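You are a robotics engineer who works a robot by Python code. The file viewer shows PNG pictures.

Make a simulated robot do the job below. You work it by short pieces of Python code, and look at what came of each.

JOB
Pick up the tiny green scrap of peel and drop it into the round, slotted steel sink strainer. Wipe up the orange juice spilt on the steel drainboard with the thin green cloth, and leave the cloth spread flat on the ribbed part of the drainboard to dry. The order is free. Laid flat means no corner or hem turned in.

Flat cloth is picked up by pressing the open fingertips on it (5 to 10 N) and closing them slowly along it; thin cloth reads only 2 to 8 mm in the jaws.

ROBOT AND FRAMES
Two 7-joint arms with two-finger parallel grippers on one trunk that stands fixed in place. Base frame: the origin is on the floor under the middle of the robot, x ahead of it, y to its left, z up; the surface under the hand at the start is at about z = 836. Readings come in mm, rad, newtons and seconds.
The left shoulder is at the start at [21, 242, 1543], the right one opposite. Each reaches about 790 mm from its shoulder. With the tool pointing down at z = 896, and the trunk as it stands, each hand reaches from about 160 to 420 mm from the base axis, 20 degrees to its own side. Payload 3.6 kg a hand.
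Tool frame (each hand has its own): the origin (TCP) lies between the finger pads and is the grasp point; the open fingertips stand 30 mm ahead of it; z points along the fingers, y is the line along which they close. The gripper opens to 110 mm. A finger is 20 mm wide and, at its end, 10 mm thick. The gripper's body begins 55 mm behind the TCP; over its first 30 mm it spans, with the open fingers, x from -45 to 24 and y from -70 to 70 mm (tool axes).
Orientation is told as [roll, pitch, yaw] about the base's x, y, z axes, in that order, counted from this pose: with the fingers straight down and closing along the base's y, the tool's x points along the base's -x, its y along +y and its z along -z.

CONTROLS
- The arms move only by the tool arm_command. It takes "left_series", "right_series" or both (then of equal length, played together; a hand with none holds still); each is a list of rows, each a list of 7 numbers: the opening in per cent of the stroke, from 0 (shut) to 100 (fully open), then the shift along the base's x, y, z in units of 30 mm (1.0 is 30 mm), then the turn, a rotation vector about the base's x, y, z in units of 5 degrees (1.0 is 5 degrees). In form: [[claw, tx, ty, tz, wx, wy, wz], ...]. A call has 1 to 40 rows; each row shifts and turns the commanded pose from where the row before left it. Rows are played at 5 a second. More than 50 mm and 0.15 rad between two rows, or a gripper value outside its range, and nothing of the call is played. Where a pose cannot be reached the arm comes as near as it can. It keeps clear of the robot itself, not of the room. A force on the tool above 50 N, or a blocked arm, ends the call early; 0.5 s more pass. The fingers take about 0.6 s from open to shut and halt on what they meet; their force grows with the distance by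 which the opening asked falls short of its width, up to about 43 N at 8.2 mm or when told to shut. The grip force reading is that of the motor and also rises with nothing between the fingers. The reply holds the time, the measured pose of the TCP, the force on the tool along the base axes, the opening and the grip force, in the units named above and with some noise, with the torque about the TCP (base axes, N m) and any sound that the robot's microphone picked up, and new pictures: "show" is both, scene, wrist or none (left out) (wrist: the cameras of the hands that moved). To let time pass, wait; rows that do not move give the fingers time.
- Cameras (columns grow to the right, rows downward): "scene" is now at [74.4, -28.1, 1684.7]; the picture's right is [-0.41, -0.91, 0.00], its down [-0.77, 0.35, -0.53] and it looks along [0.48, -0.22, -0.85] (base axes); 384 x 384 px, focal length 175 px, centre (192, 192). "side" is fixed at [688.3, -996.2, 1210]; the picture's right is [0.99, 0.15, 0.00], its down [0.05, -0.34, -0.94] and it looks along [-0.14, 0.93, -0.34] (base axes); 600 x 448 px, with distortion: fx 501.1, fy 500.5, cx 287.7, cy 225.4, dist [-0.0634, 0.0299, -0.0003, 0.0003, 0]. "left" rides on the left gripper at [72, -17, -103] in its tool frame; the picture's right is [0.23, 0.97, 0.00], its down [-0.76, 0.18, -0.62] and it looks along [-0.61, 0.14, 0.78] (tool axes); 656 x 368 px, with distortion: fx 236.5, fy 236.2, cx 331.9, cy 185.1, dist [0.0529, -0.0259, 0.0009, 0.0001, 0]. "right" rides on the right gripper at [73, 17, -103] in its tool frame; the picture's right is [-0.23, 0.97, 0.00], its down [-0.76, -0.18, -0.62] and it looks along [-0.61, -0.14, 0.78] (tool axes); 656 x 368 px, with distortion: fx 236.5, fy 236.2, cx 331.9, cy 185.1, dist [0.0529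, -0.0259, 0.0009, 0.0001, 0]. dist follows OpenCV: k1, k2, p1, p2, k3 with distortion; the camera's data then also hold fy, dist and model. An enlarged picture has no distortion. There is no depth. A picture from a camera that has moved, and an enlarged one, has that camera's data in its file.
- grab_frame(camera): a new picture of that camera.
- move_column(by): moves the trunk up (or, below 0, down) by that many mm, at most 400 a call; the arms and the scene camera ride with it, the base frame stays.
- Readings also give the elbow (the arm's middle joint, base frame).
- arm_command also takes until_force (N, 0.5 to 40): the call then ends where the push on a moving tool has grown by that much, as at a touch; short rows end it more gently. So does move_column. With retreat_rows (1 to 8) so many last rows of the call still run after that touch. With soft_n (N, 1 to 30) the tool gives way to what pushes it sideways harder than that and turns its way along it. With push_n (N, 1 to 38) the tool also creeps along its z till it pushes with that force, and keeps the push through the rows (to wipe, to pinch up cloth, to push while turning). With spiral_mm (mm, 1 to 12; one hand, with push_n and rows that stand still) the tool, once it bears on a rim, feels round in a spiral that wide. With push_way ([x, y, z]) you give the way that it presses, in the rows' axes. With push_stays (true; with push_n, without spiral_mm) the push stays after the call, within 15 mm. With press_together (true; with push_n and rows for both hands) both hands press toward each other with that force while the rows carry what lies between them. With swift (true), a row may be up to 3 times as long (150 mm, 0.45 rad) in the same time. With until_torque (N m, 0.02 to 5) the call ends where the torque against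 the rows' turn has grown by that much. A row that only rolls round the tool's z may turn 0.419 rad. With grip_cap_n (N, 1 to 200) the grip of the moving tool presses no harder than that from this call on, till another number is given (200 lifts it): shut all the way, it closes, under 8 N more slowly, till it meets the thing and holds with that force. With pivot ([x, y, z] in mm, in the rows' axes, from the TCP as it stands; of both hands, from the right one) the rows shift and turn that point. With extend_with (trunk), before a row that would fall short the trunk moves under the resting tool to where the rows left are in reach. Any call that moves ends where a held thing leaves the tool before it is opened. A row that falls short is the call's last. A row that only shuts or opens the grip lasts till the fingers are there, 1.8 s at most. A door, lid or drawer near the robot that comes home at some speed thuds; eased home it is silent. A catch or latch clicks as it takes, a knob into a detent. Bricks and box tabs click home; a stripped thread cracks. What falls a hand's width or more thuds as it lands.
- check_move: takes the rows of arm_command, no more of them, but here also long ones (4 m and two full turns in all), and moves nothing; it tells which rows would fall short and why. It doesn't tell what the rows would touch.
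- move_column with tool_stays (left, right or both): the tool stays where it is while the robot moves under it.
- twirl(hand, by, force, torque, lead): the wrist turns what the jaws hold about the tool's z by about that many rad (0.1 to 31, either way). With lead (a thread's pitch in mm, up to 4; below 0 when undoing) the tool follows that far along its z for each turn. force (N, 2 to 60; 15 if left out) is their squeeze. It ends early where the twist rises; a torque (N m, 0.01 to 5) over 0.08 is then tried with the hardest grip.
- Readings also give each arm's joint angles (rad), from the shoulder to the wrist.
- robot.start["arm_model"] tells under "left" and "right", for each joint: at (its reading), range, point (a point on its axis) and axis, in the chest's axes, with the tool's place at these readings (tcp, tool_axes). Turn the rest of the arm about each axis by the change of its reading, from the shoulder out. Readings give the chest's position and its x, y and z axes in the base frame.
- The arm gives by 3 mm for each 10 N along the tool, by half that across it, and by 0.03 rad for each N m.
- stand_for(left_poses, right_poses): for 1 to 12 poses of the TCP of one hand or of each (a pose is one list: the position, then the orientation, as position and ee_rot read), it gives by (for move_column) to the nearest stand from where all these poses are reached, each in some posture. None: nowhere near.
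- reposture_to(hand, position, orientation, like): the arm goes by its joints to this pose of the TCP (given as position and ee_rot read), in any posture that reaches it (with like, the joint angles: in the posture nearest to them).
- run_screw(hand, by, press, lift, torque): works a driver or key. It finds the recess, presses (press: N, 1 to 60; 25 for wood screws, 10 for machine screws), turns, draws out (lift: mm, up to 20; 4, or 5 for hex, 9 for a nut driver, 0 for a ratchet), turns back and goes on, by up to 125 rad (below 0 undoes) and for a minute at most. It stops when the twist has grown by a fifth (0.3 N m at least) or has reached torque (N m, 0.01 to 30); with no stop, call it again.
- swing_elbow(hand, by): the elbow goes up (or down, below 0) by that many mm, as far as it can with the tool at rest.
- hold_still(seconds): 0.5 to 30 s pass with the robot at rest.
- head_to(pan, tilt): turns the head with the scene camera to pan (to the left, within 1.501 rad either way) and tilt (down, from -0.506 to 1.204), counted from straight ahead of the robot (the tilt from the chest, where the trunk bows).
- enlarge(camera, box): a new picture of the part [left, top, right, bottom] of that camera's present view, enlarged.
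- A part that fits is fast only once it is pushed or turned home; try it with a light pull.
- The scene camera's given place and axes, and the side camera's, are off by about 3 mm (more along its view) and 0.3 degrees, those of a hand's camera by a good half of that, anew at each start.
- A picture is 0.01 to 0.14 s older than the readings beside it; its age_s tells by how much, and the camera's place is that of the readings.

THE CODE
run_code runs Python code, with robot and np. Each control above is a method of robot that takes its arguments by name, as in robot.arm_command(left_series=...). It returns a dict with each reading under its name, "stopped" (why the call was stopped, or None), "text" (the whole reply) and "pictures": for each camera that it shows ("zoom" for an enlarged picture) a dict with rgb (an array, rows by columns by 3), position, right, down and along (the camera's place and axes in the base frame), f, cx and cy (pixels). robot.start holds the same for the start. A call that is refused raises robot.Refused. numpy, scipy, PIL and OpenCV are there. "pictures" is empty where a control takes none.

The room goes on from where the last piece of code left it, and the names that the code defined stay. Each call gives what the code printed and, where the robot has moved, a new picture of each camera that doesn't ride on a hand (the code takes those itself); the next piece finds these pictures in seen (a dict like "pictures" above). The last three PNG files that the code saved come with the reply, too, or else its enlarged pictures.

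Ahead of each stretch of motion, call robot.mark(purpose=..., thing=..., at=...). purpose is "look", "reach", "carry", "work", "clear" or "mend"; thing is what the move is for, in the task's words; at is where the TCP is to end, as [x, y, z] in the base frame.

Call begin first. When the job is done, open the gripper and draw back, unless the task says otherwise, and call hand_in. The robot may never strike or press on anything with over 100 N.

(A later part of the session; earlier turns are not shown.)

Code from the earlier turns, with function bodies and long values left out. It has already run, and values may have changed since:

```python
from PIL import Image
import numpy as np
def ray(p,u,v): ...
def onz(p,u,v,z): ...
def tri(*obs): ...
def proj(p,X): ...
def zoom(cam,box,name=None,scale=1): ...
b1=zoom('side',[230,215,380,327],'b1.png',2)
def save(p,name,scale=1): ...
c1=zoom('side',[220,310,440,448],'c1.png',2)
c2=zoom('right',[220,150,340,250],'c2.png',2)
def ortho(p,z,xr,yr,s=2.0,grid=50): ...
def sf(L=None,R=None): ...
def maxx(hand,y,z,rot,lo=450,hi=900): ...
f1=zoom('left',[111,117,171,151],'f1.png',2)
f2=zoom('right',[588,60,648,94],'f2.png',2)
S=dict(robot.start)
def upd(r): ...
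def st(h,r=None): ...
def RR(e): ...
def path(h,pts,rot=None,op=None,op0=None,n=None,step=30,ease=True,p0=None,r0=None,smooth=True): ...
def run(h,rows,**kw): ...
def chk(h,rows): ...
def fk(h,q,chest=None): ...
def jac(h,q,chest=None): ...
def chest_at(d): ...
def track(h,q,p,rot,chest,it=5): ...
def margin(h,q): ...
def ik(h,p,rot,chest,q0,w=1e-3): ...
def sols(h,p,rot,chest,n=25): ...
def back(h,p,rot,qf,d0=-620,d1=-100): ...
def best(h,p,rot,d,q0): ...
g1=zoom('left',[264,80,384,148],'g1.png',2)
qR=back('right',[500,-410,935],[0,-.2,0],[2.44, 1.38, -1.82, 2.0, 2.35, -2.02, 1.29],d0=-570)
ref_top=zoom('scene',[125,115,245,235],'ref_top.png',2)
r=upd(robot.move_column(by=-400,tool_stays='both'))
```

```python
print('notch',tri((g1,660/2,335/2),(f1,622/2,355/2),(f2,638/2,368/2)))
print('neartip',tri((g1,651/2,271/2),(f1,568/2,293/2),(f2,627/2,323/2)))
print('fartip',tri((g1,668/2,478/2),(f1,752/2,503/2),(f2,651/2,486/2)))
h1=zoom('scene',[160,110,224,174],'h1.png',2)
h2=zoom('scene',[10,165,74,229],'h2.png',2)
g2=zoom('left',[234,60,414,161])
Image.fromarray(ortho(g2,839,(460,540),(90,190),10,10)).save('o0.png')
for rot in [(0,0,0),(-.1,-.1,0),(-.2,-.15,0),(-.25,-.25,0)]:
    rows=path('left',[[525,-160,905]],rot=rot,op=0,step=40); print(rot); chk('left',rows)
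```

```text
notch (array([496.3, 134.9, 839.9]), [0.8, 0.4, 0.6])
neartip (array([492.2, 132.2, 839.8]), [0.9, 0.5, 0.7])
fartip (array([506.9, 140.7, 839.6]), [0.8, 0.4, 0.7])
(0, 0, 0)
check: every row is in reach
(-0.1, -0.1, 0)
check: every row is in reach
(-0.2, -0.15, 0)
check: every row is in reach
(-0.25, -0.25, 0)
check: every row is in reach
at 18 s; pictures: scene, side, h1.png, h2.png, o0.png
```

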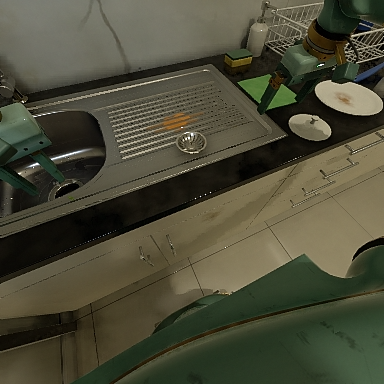

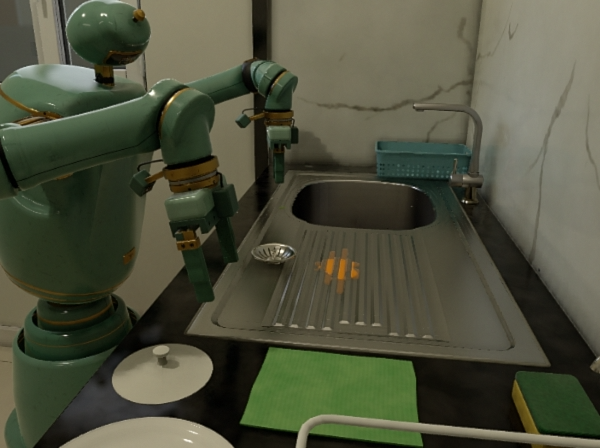

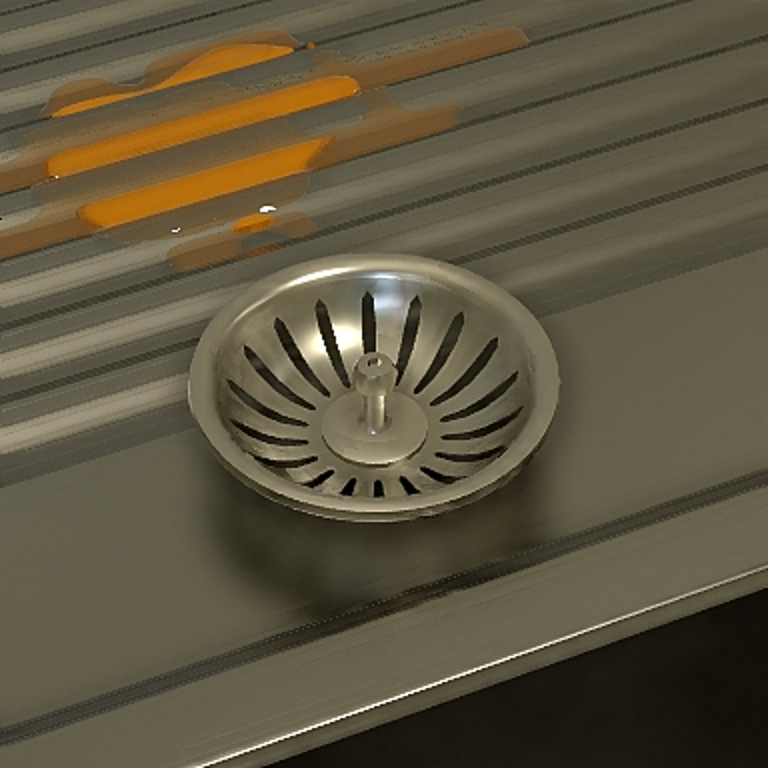

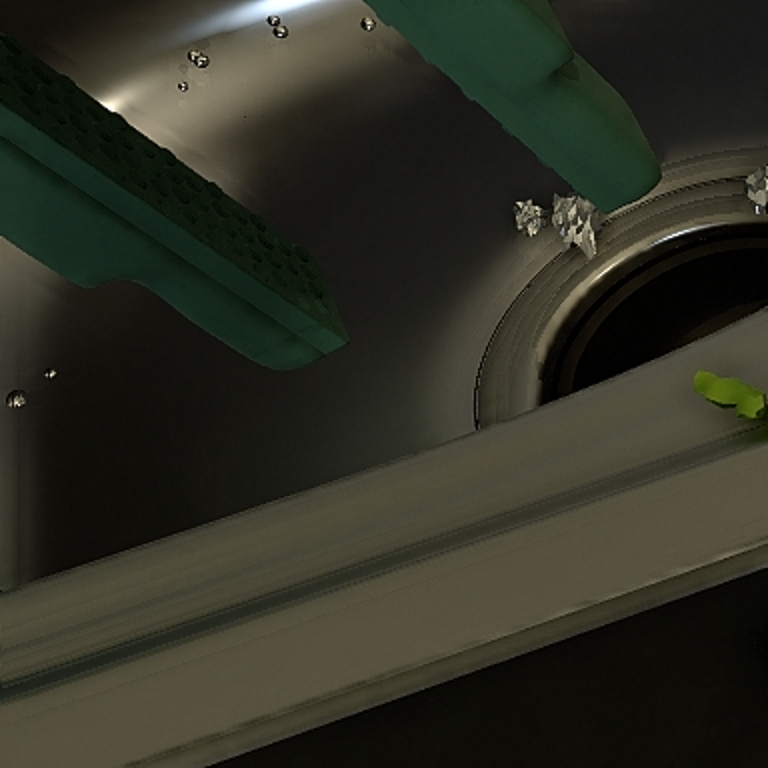

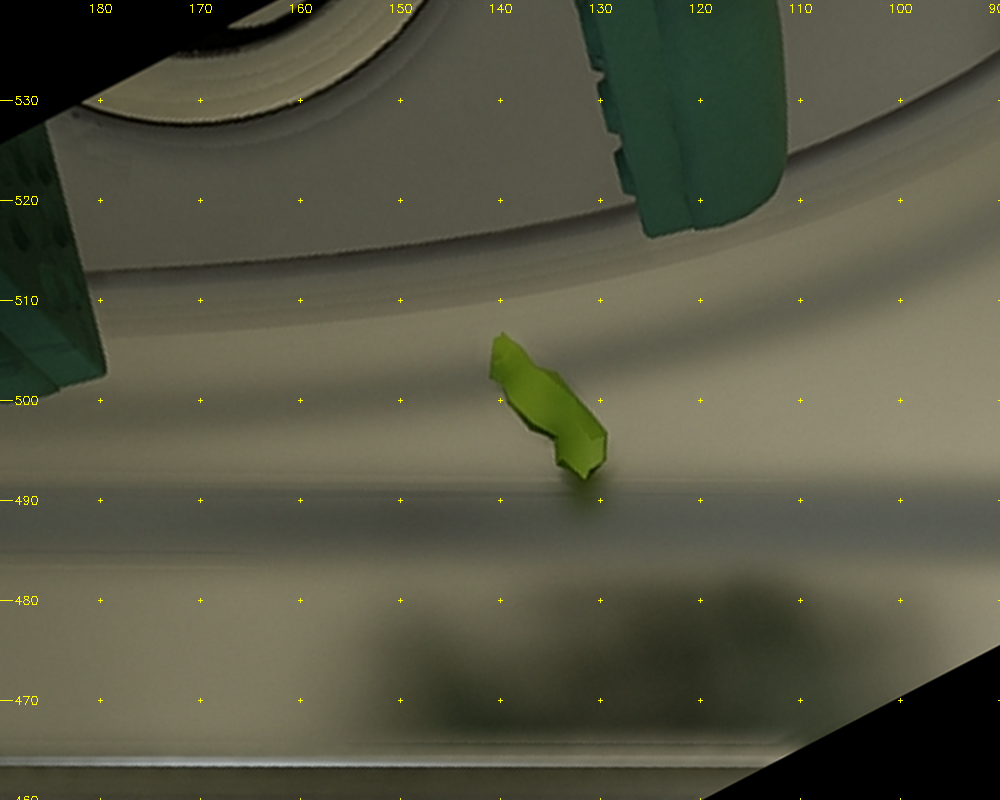

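```python
robot.mark(purpose='reach',thing='green scrap of peel',at=[504.5,136.3,867])
rows=path('left',[[504.5,136.3,895],[504.5,136.3,874]],rot=[0,0,0.17],op=20,op0=36,step=16)
r=run('left',rows)
g3=zoom('left',[274,110,394,178],'g3.png',2)
g4=zoom('side',[250,180,320,232],'g4.png',2)
print(proj(g3,[496.3,134.9,839.9])*2)
```

```text
stopped: None
left t 20.1 pos [505.4, 135.8, 872.8] rot [-0.003, 0.005, 0.168] F [0.1, 1.2, 0.2] T [-0.01, 0.0, -0.04] gap 20.2 grip 0.0 elbow [393.4, 402.3, 1089.6] q [2.075, 0.63, -1.73, 1.92, 2.264, -1.778, 1.991]
[703.7927321  234.52469332]
at 20 s; pictures: scene, side, g3.png, g4.png
```

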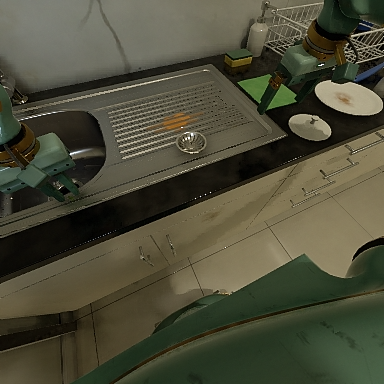

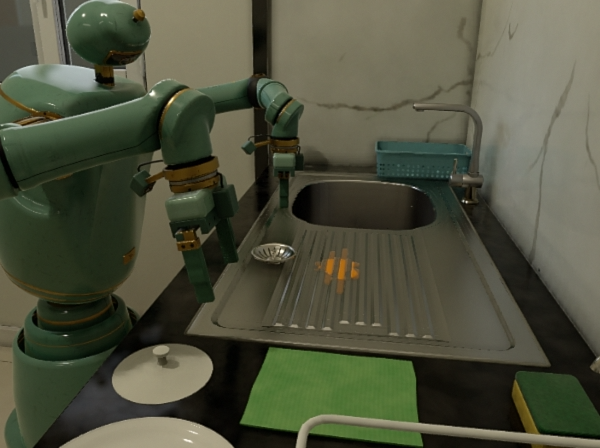

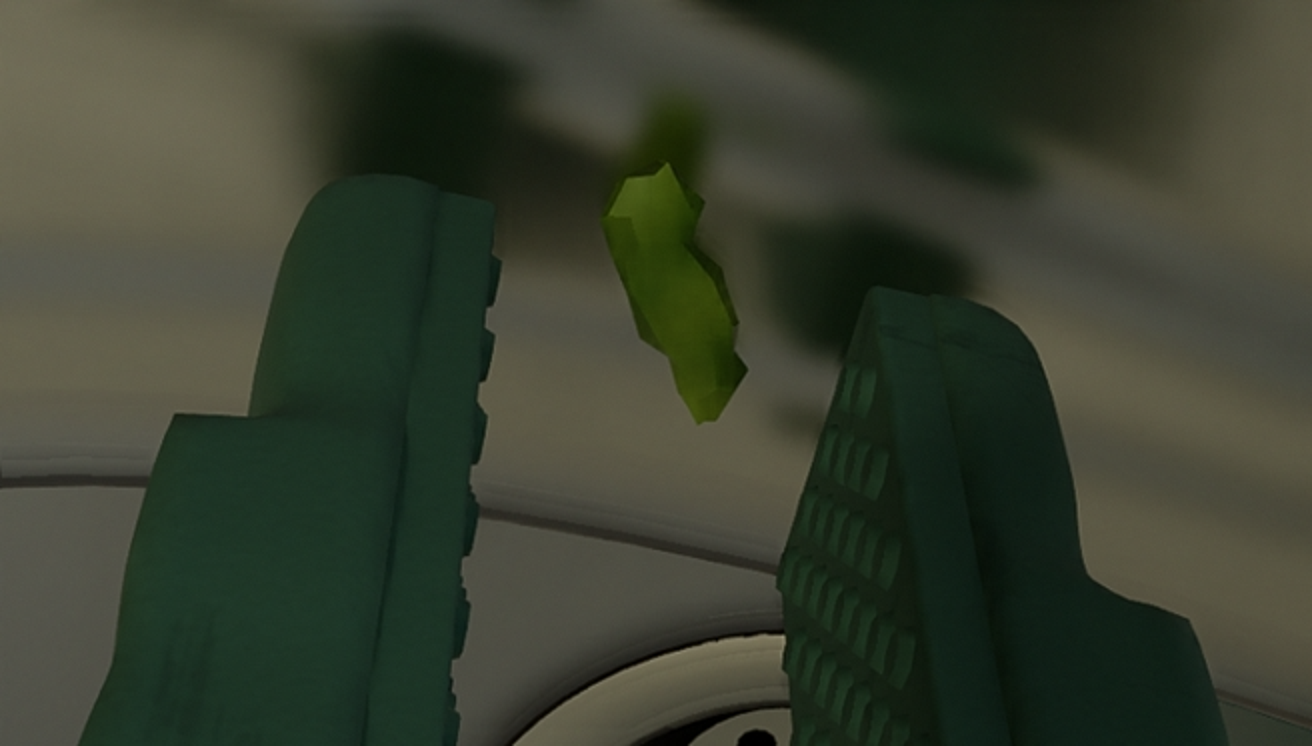

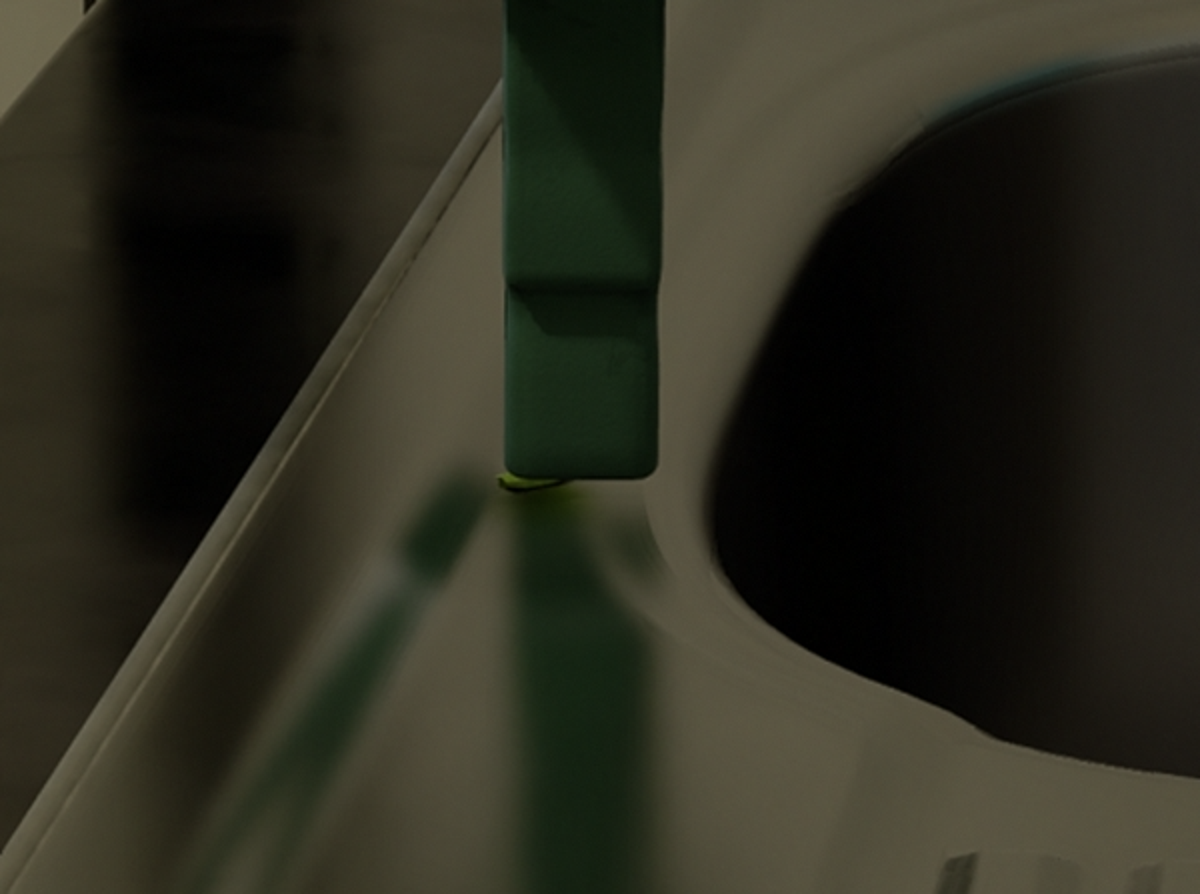

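```python
o=20/1.1
rows=[[o,-0.5/30,0,-1.5/30,0,0,0]]*2+[[o,0,0,-0.8/30,0,0,0]]*9
r=run('left',rows,until_force=3)
g3=zoom('left',[274,110,394,178],'g3.png',2)
g4=zoom('side',[250,180,320,232],'g4.png',2)
```

```text
stopped: stopped in row 11 (left hand): the force on the tool changed by as much as was asked; the commanded pose now lies on the row's line, as far along as the tool got
left t 22.8 pos [504.8, 134.5, 866.9] rot [-0.001, 0.005, 0.168] F [1.8, -1.1, 1.2] T [0.0, -0.04, -0.04] gap 19.8 grip 0.1 elbow [395.9, 400.8, 1079.1] q [2.061, 0.628, -1.735, 1.925, 2.243, -1.766, 1.991]
at 23 s; pictures: scene, side, g3.png, g4.png
```

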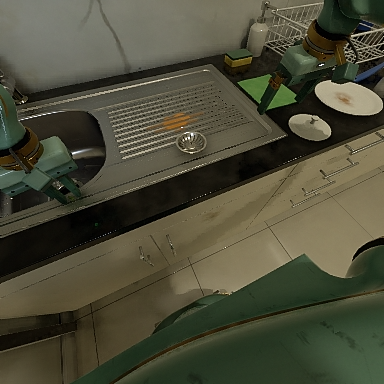

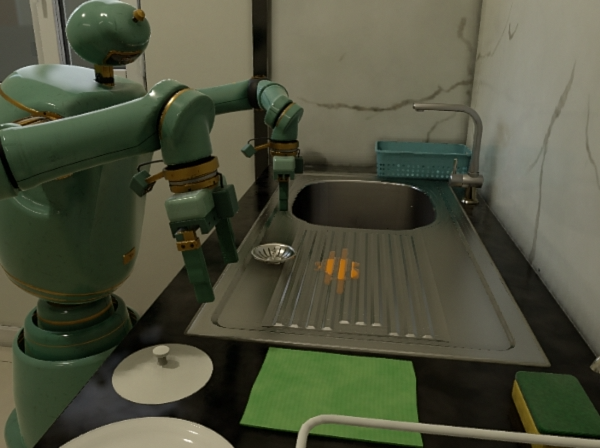

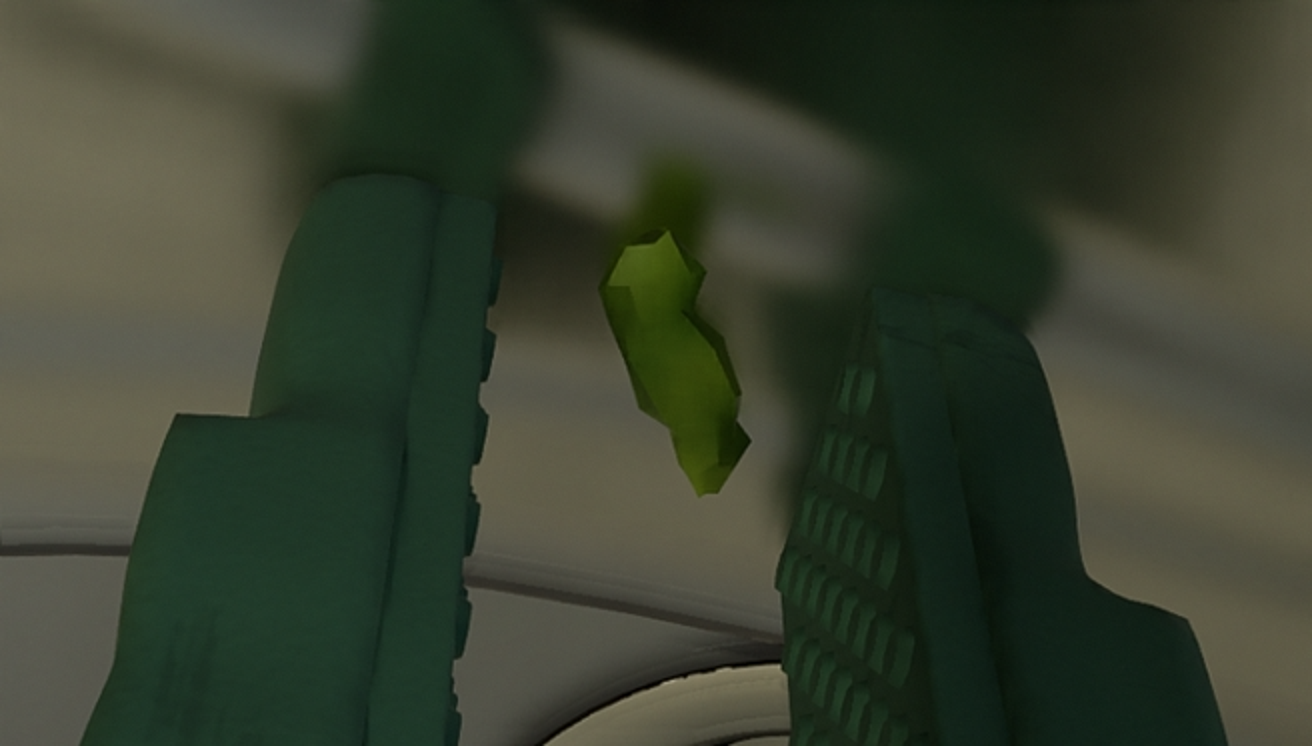

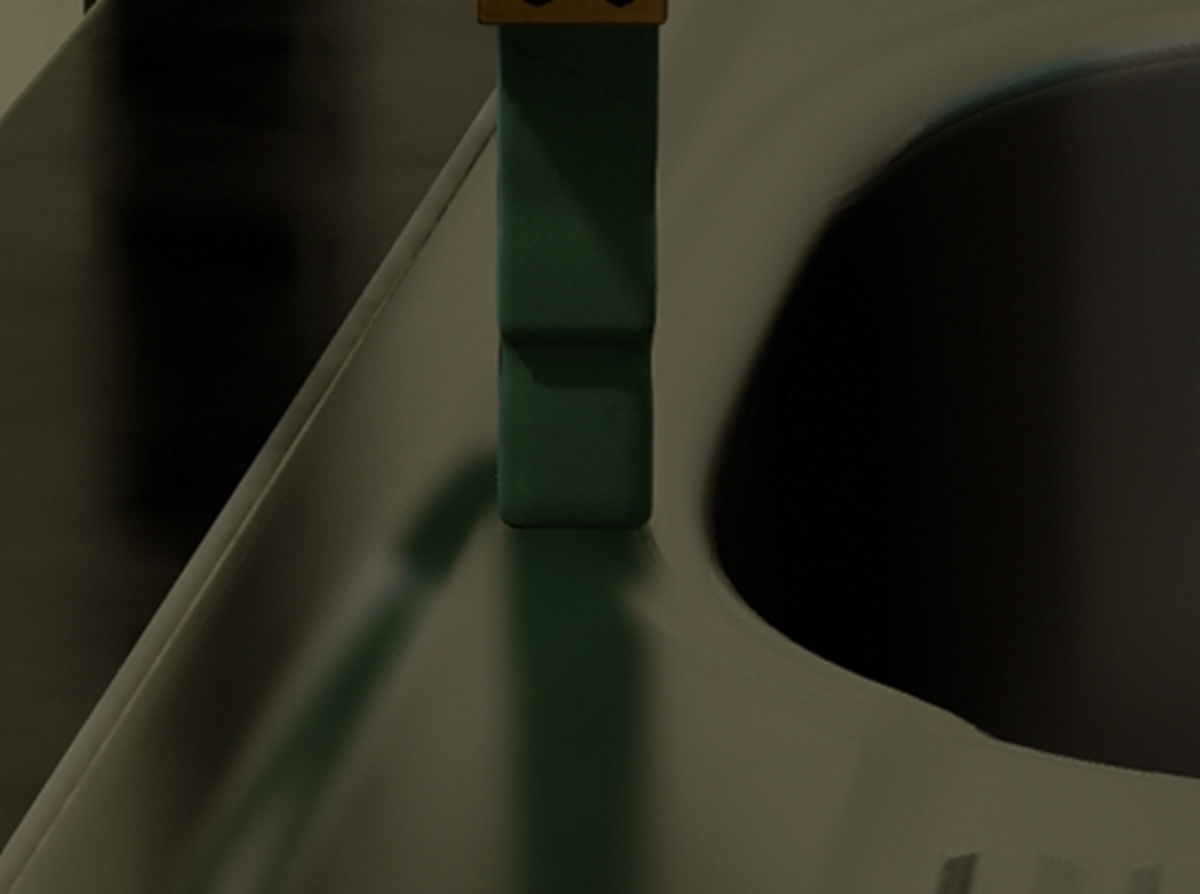

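```python
rows=[[0,0,0,-0.2/30,0,0,0]]*2+[[0,0,0,0,0,0,0]]*3
r=run('left',rows,grip_cap_n=6)
g3=zoom('left',[274,110,394,178],'g3.png',2)
```

```text
stopped: None
left t 24.7 pos [503.3, 134.9, 865.8] rot [0.0, 0.002, 0.167] F [0.5, -0.3, 1.8] T [-0.02, -0.02, -0.01] gap 5.5 grip 7.1 elbow [395.9, 400.8, 1079.1] q [2.061, 0.63, -1.737, 1.929, 2.241, -1.766, 1.993]
at 25 s; pictures: scene, side, g3.png
```

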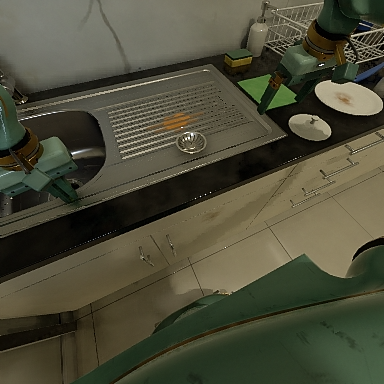

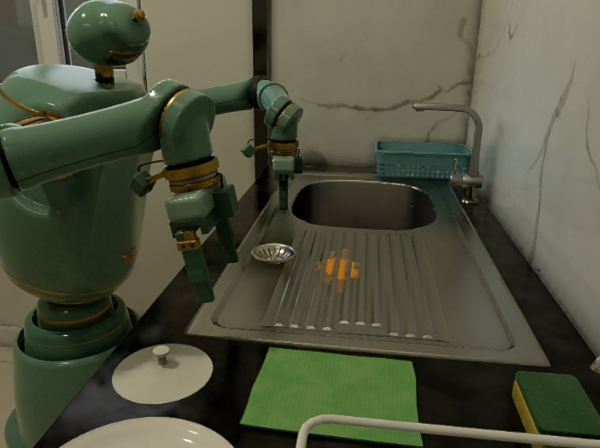

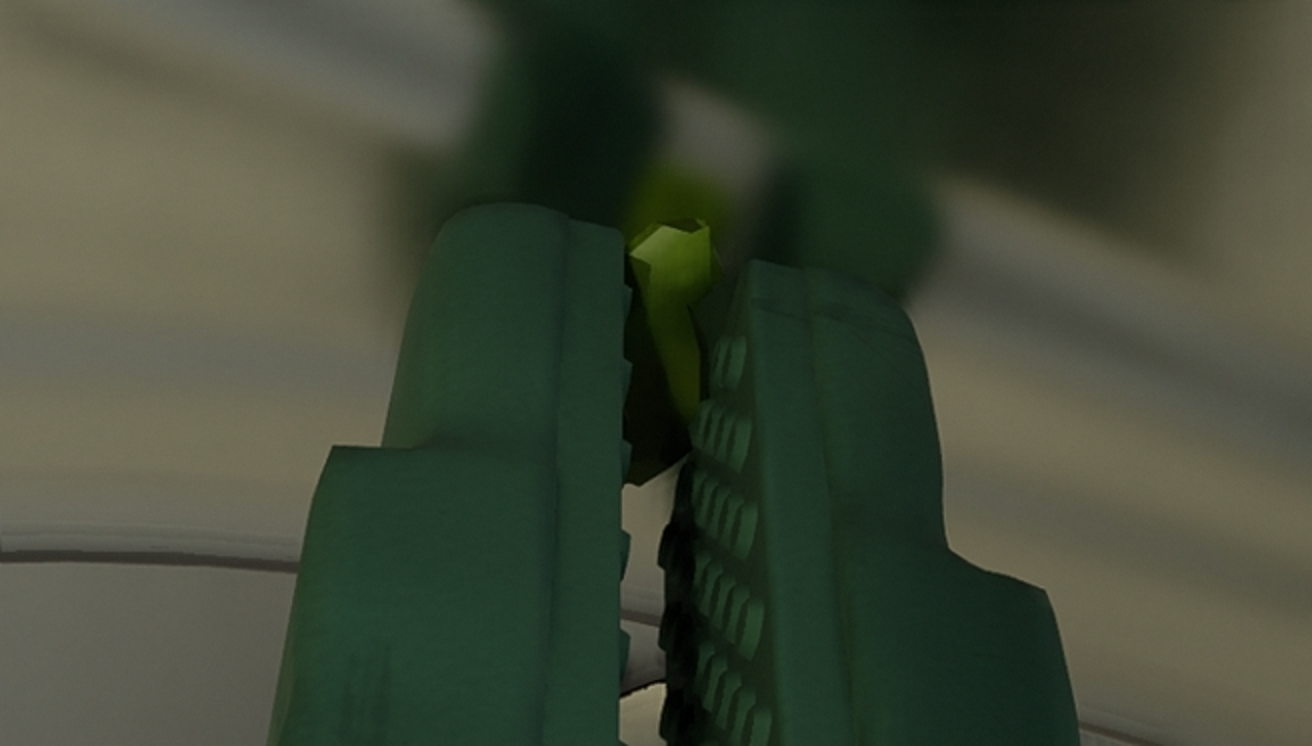

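```python
K,e=tri((h1,374/2,361/2),(b1,353/2,275/2),(ref_top,353/2,456/2)); print('knob top',K,e)
print(tri((h1,374/2,361/2),(b1,353/2,275/2)))
robot.mark(purpose='carry',thing='green scrap of peel',at=[535,-158,903])
p0=np.array(S['left_position'])
rows=[[0,0,0,3/30,0,0,0],[0,0,0,7/30,0,0,0]]+path('left',[[p0[0],p0[1]-5,915],[533,-150,918],[535,-158,903]],rot=[-0.08,-0.05,0.0],op=0,step=28,p0=p0+[0,0,10])
if 'every row' in chk('left',rows):
    r=run('left',rows)
    g5=zoom('left',[244,80,424,181],'g5.png',2)
    g6=zoom('side',[238,222,318,282],'g6.png',2)
    g7=zoom('scene',[150,105,214,169],'g7.png',2)
```

```text
knob top [ 539.7 -172.9  862.4] [0.6, 3.9, 4.0]
(array([ 537.7, -172.9,  861.5]), [1.9, 1.9])
check: every row is in reach
stopped: None
left t 29.4 pos [534.8, -158.0, 905.2] rot [-0.083, -0.046, 0.005] F [-0.4, -0.8, 0.4] T [0.02, -0.03, 0.0] gap 5.5 grip 7.2 elbow [412.4, 126.0, 1088.3] q [2.049, -0.286, -1.623, 0.995, 2.302, -1.787, 1.836]
at 29 s; pictures: scene, side, g5.png, g6.png, g7.png
```

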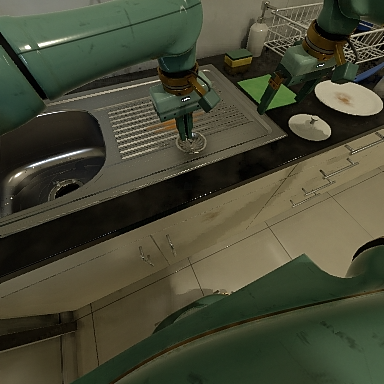

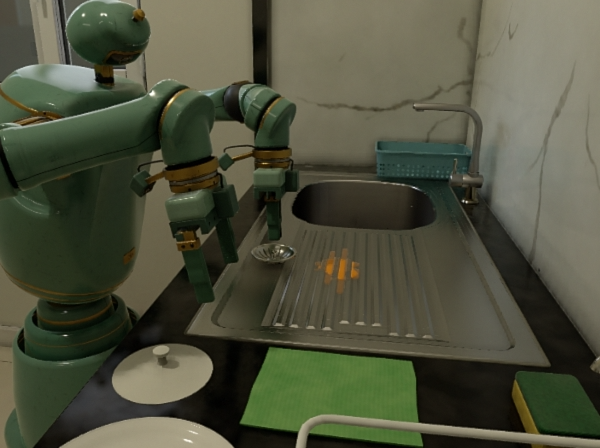

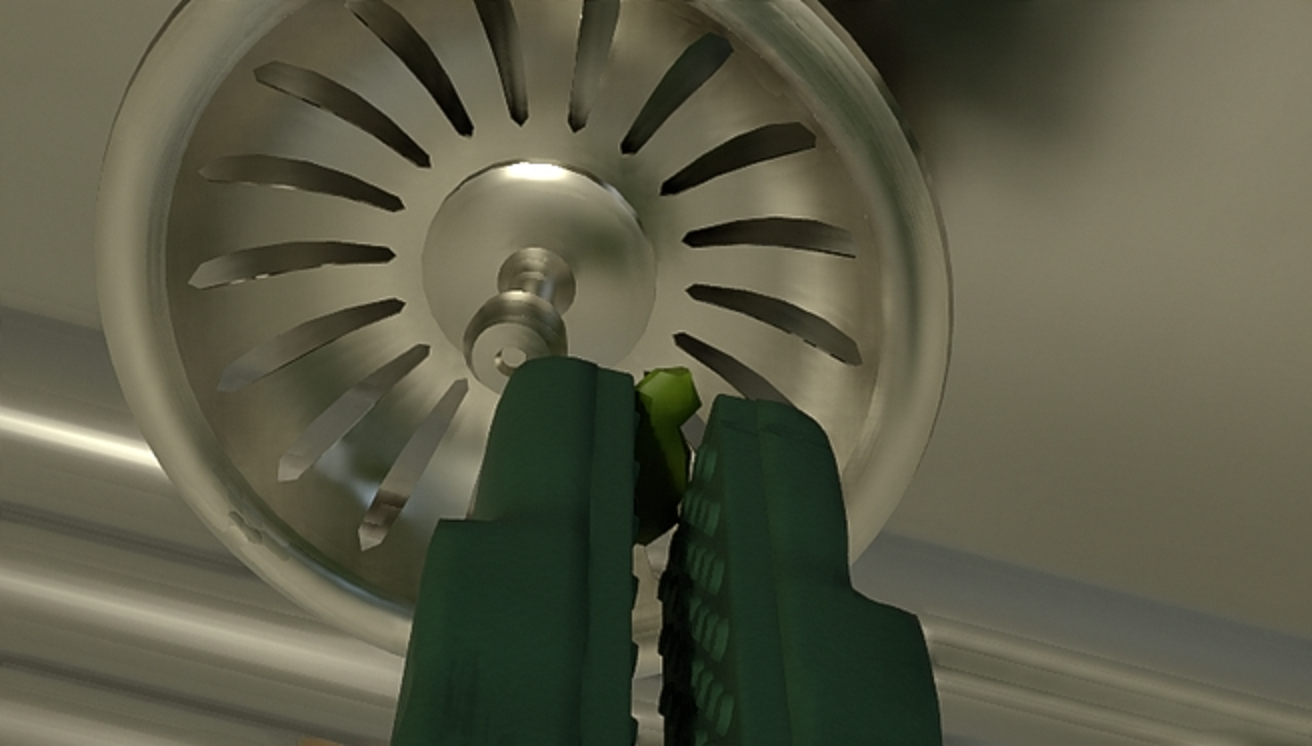

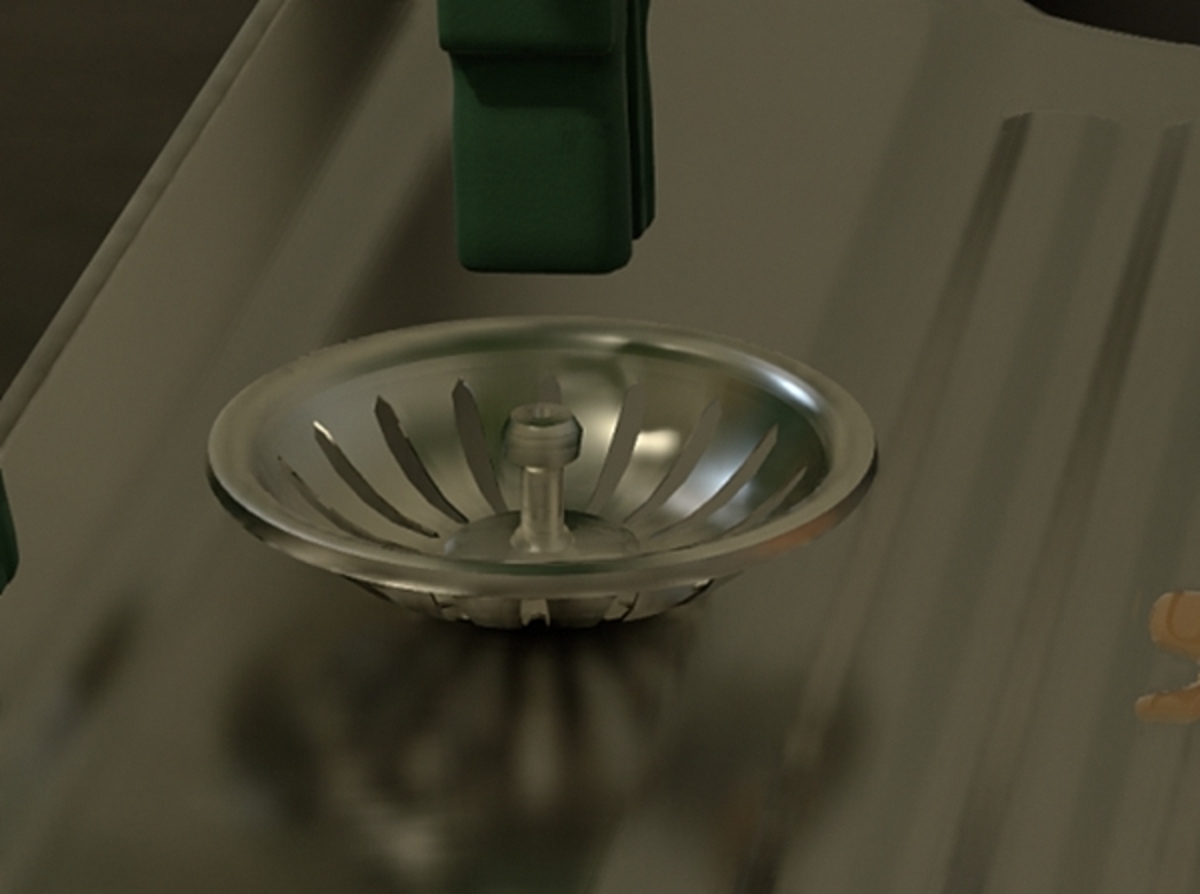

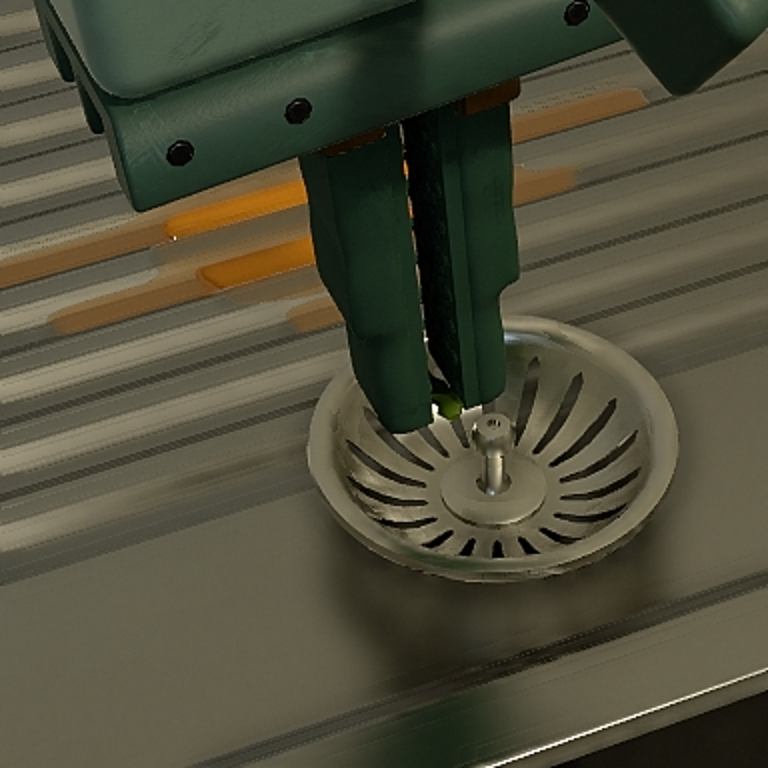

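```python
print('knob',tri((g5,510/2,358/2),(g6,541/2,413/2),(g7,493/2,423/2)))
robot.mark(purpose='carry',thing='green scrap of peel',at=[537,-156,896])
rows=[[0,1/30,1/30,-4.5/30,0,0,0],[0,1/30,1/30,-3.5/30,0,0,0],[0,0,0,-1/30,0,0,0]]+[[20,0,0,0,0,0,0]]*3
r=run('left',rows); print(r['text'][-200:])
g5=zoom('left',[244,80,424,181],'g5.png',2)
g7=zoom('scene',[150,105,214,169],'g7.png',2)
R1=robot.grab_frame(camera='right')['pictures']['right']; save(R1,'R1.png',2)
```

```text
knob (array([ 537.4, -174.1,  861. ]), [1.9, 1.0, 2.8])
stopped: None
left t 30.9 pos [536.2, -155.4, 894.8] rot [-0.082, -0.049, 0.002] F [-0.1, 0.3, -0.1] T [-0.01, 0.04, 0.0] gap 22.6 grip 0.1 elbow [418.6, 129.0, 1081.1] q [2.032, -0.278, -1.634, 1.009, 2.276, -1.77, 1.833]
runk travel left (down, up): [-158.0, 605.0]
chest position: [108.8, 0.3, 1044.9]
chest axes: [[0.9531, 0.0001, -0.3026], [0.0, 1.0, 0.0003], [0.3026, -0.0003, 0.9531]]
head pan, tilt: [-0.422, 1.014]
at 31 s; pictures: scene, side, g5.png, g7.png, R1.png
```

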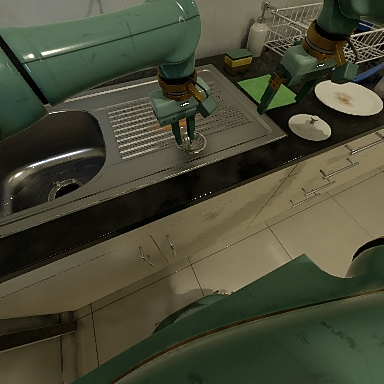

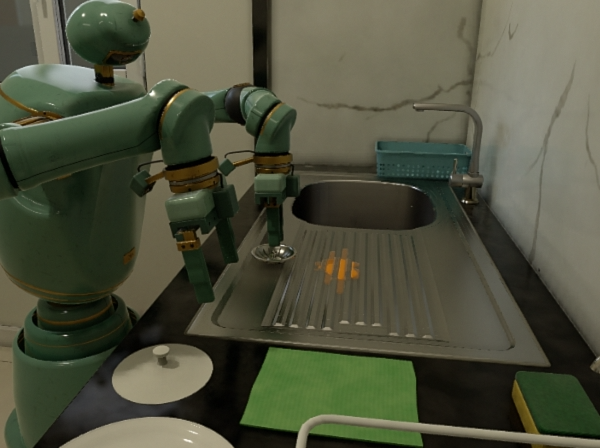

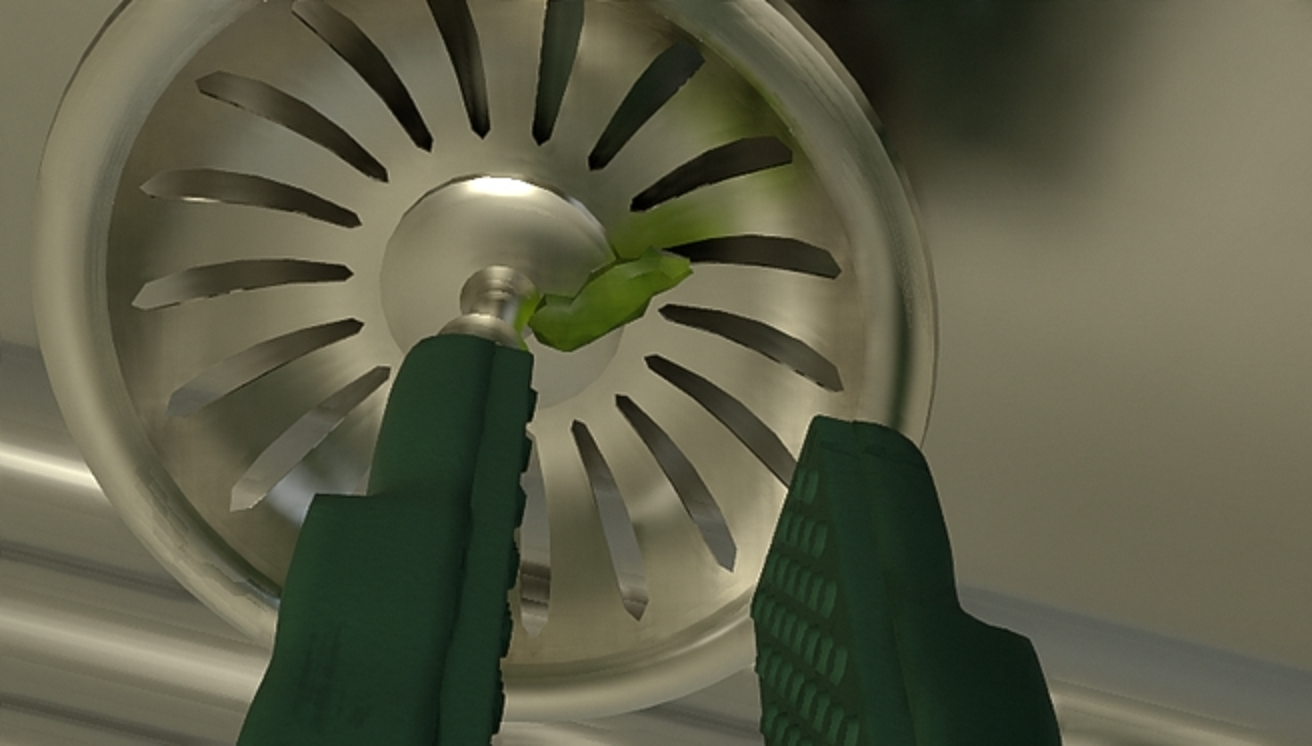

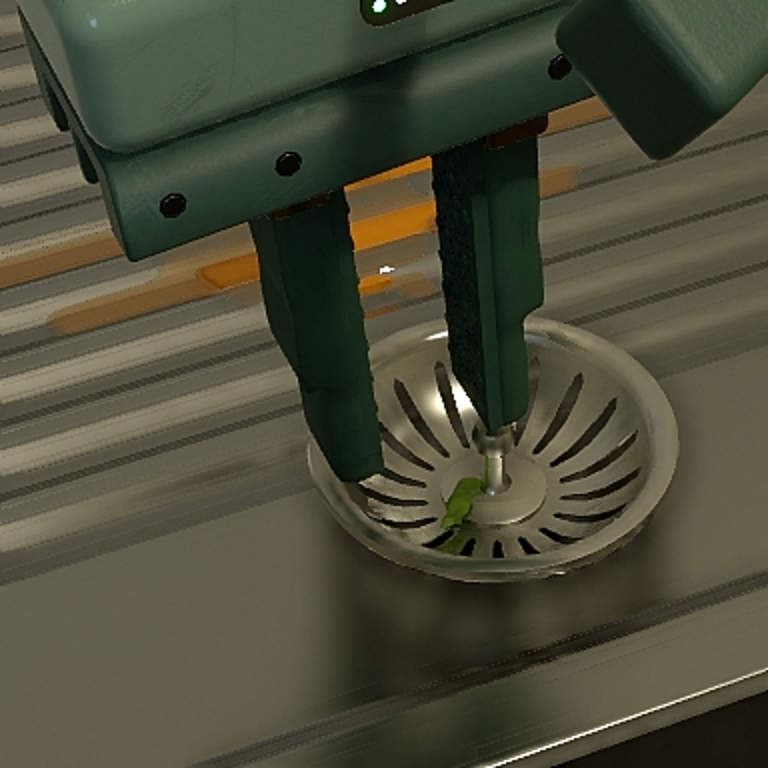

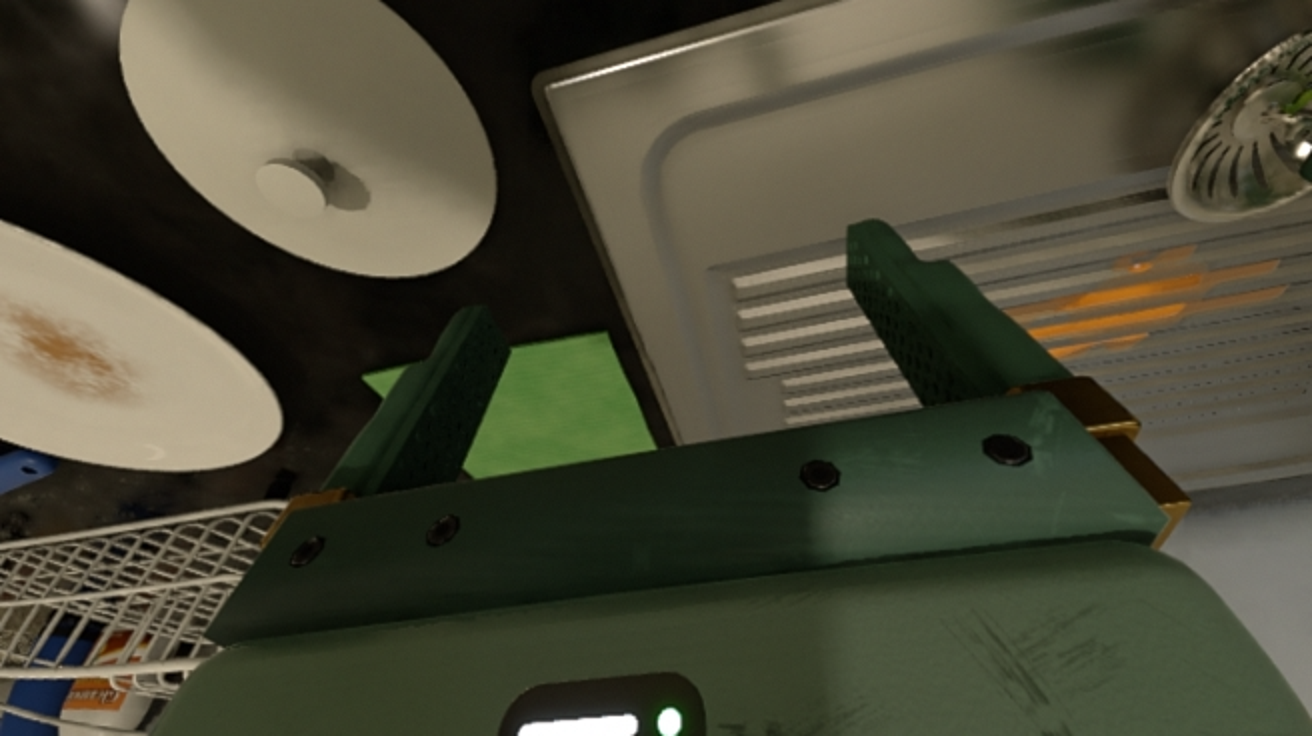

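```python
robot.mark(purpose='clear',thing='green scrap of peel',at=[530,220,945])
p0=np.array(S['left_position'])
rows=[[20,0,0,10/30,0,0,0]]+path('left',[[p0[0],p0[1]+10,945],[530,220,945]],rot=[0,-0.1,0],op=110,op0=22,step=42,p0=p0+[0,0,10])
if 'every row' in chk('left',rows): r=run('left',rows,grip_cap_n=200)
k1=zoom('scene',[228,55,308,135],'k1.png',2)
print('near-left',tri((c1,270/2,267/2),(c2,675/2,262/2),(R1,608/2,333/2)))
print('near-right',tri((c1,108/2,686/2),(R1,362/2,377/2)))
print([onz(c1,u/2,v/2,843).round(1) for u,v in [(270,267),(1039,347),(1105,818),(108,686)]])
k2=zoom('right',[250,130,370,230],'k2.png',2)
ref_j=zoom('scene',[135,85,215,165],'k3.png',2)
```

```text
check: every row is in reach
stopped: None
left t 34.2 pos [528.8, 220.9, 946.2] rot [-0.008, -0.099, 0.0] F [-1.1, 0.5, 0.0] T [-0.02, 0.0, 0.02] gap 109.8 grip 0.1 elbow [346.2, 456.9, 1102.7] q [2.171, 0.853, -1.627, 1.908, 2.367, -1.963, 1.696]
near-left (array([ 581.5, -455.8,  844.1]), [0.3, 0.5, 0.6])
near-right (array([ 577.4, -599.7,  845.7]), [0.0, 0.0])
[array([ 580.9, -454.5,  843. ]), array([ 760.2, -459.3,  843. ]), array([ 760.7, -601.7,  843. ]), array([ 576.5, -596.7,  843. ])]
at 34 s; pictures: scene, side, k1.png, k2.png, k3.png
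```

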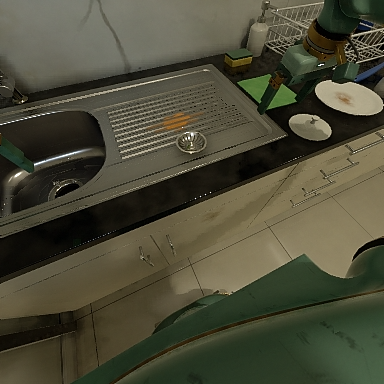

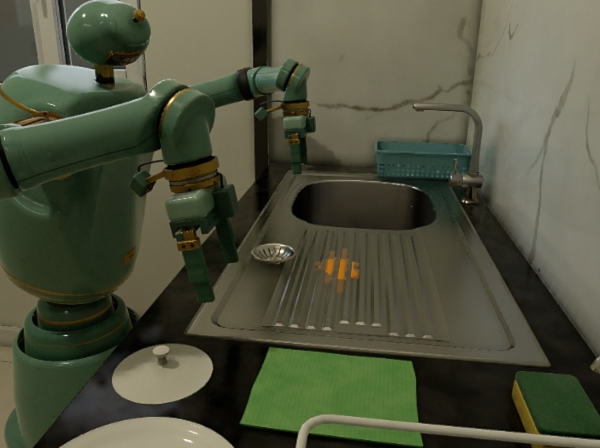

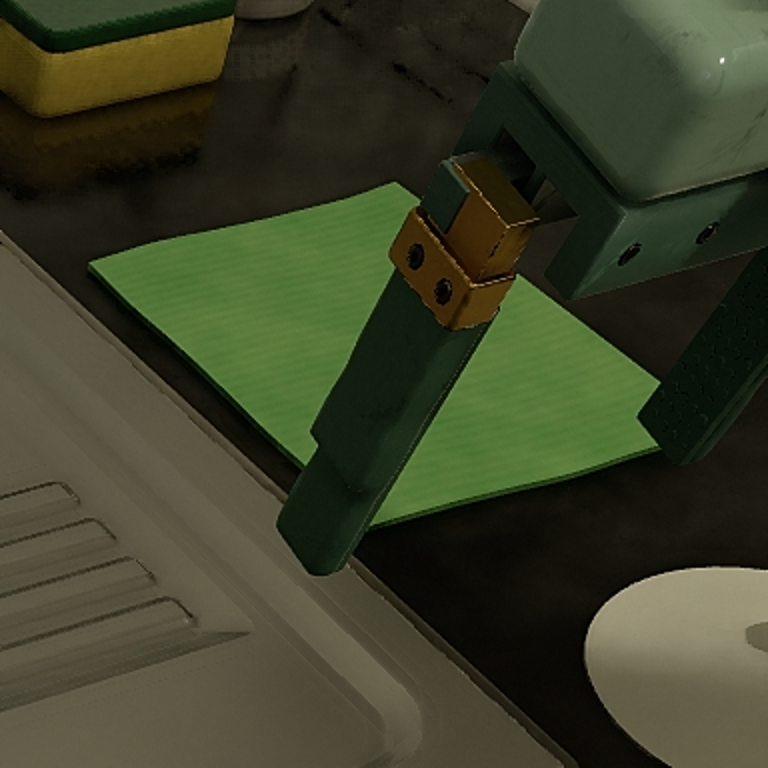

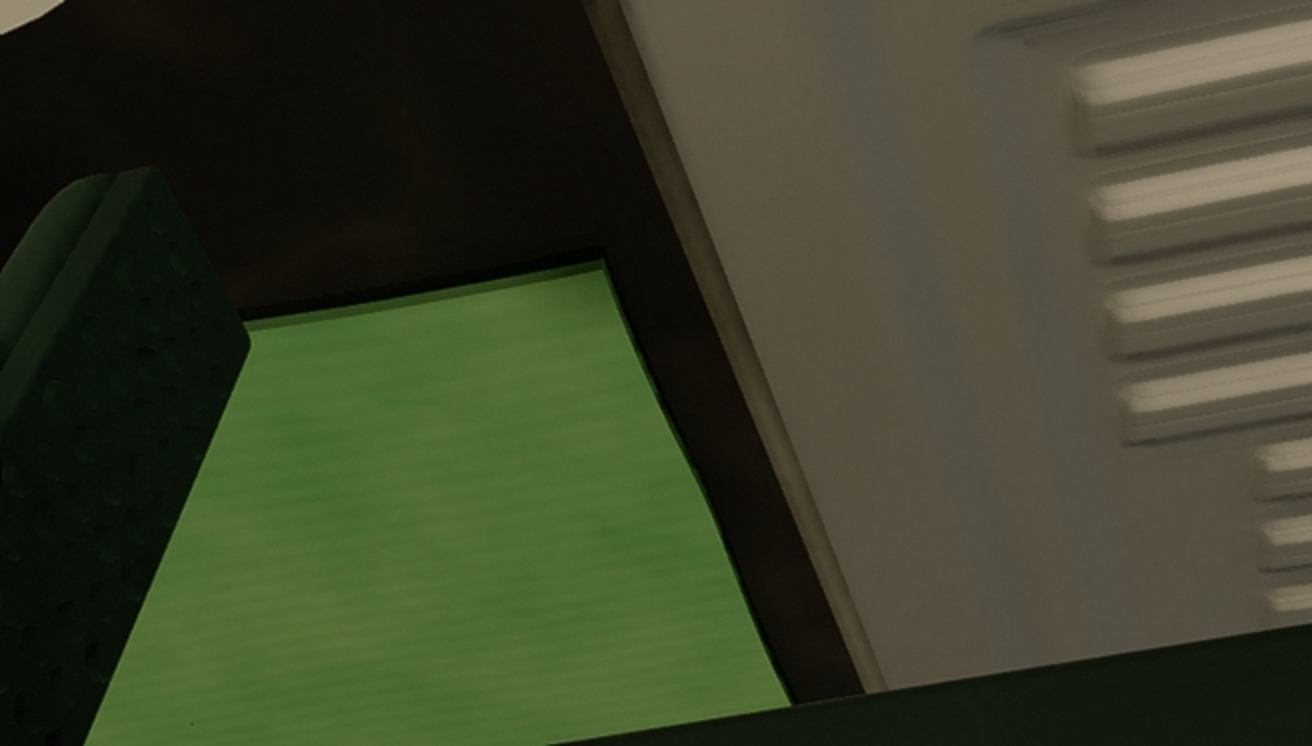

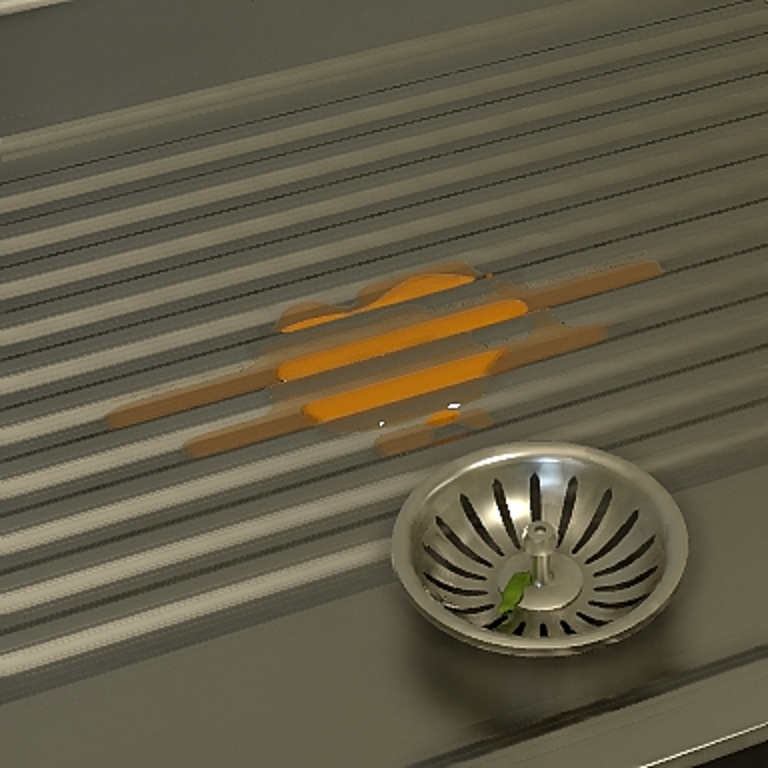

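```python
robot.mark(purpose='reach',thing='thin green cloth',at=[653,-470,873])
rows=path('right',[[650,-470,925],[653,-470,882]],rot=[0,0,np.pi/2-0.02],op=64,op0=110,n=17)
if 'every row' in chk('right',rows):
    r=run('right',rows,show='wrist'); R2=r['pictures']['right']; save(R2,'R2.png',2)
    m1=zoom('side',[220,300,440,448],'m1.png',2)
```

```text
check: every row is in reach
stopped: None
right t 38.7 pos [654.4, -470.7, 882.5] rot [-0.001, -0.005, 1.553] F [0.3, 0.4, -0.2] T [-0.01, -0.01, -0.02] gap 65.0 grip 0.0 elbow [366.8, -444.6, 1049.7] q [1.908, 0.798, -1.487, 0.806, 2.203, -2.042, -0.86]
at 39 s; pictures: scene, side, R2.png, m1.png
```

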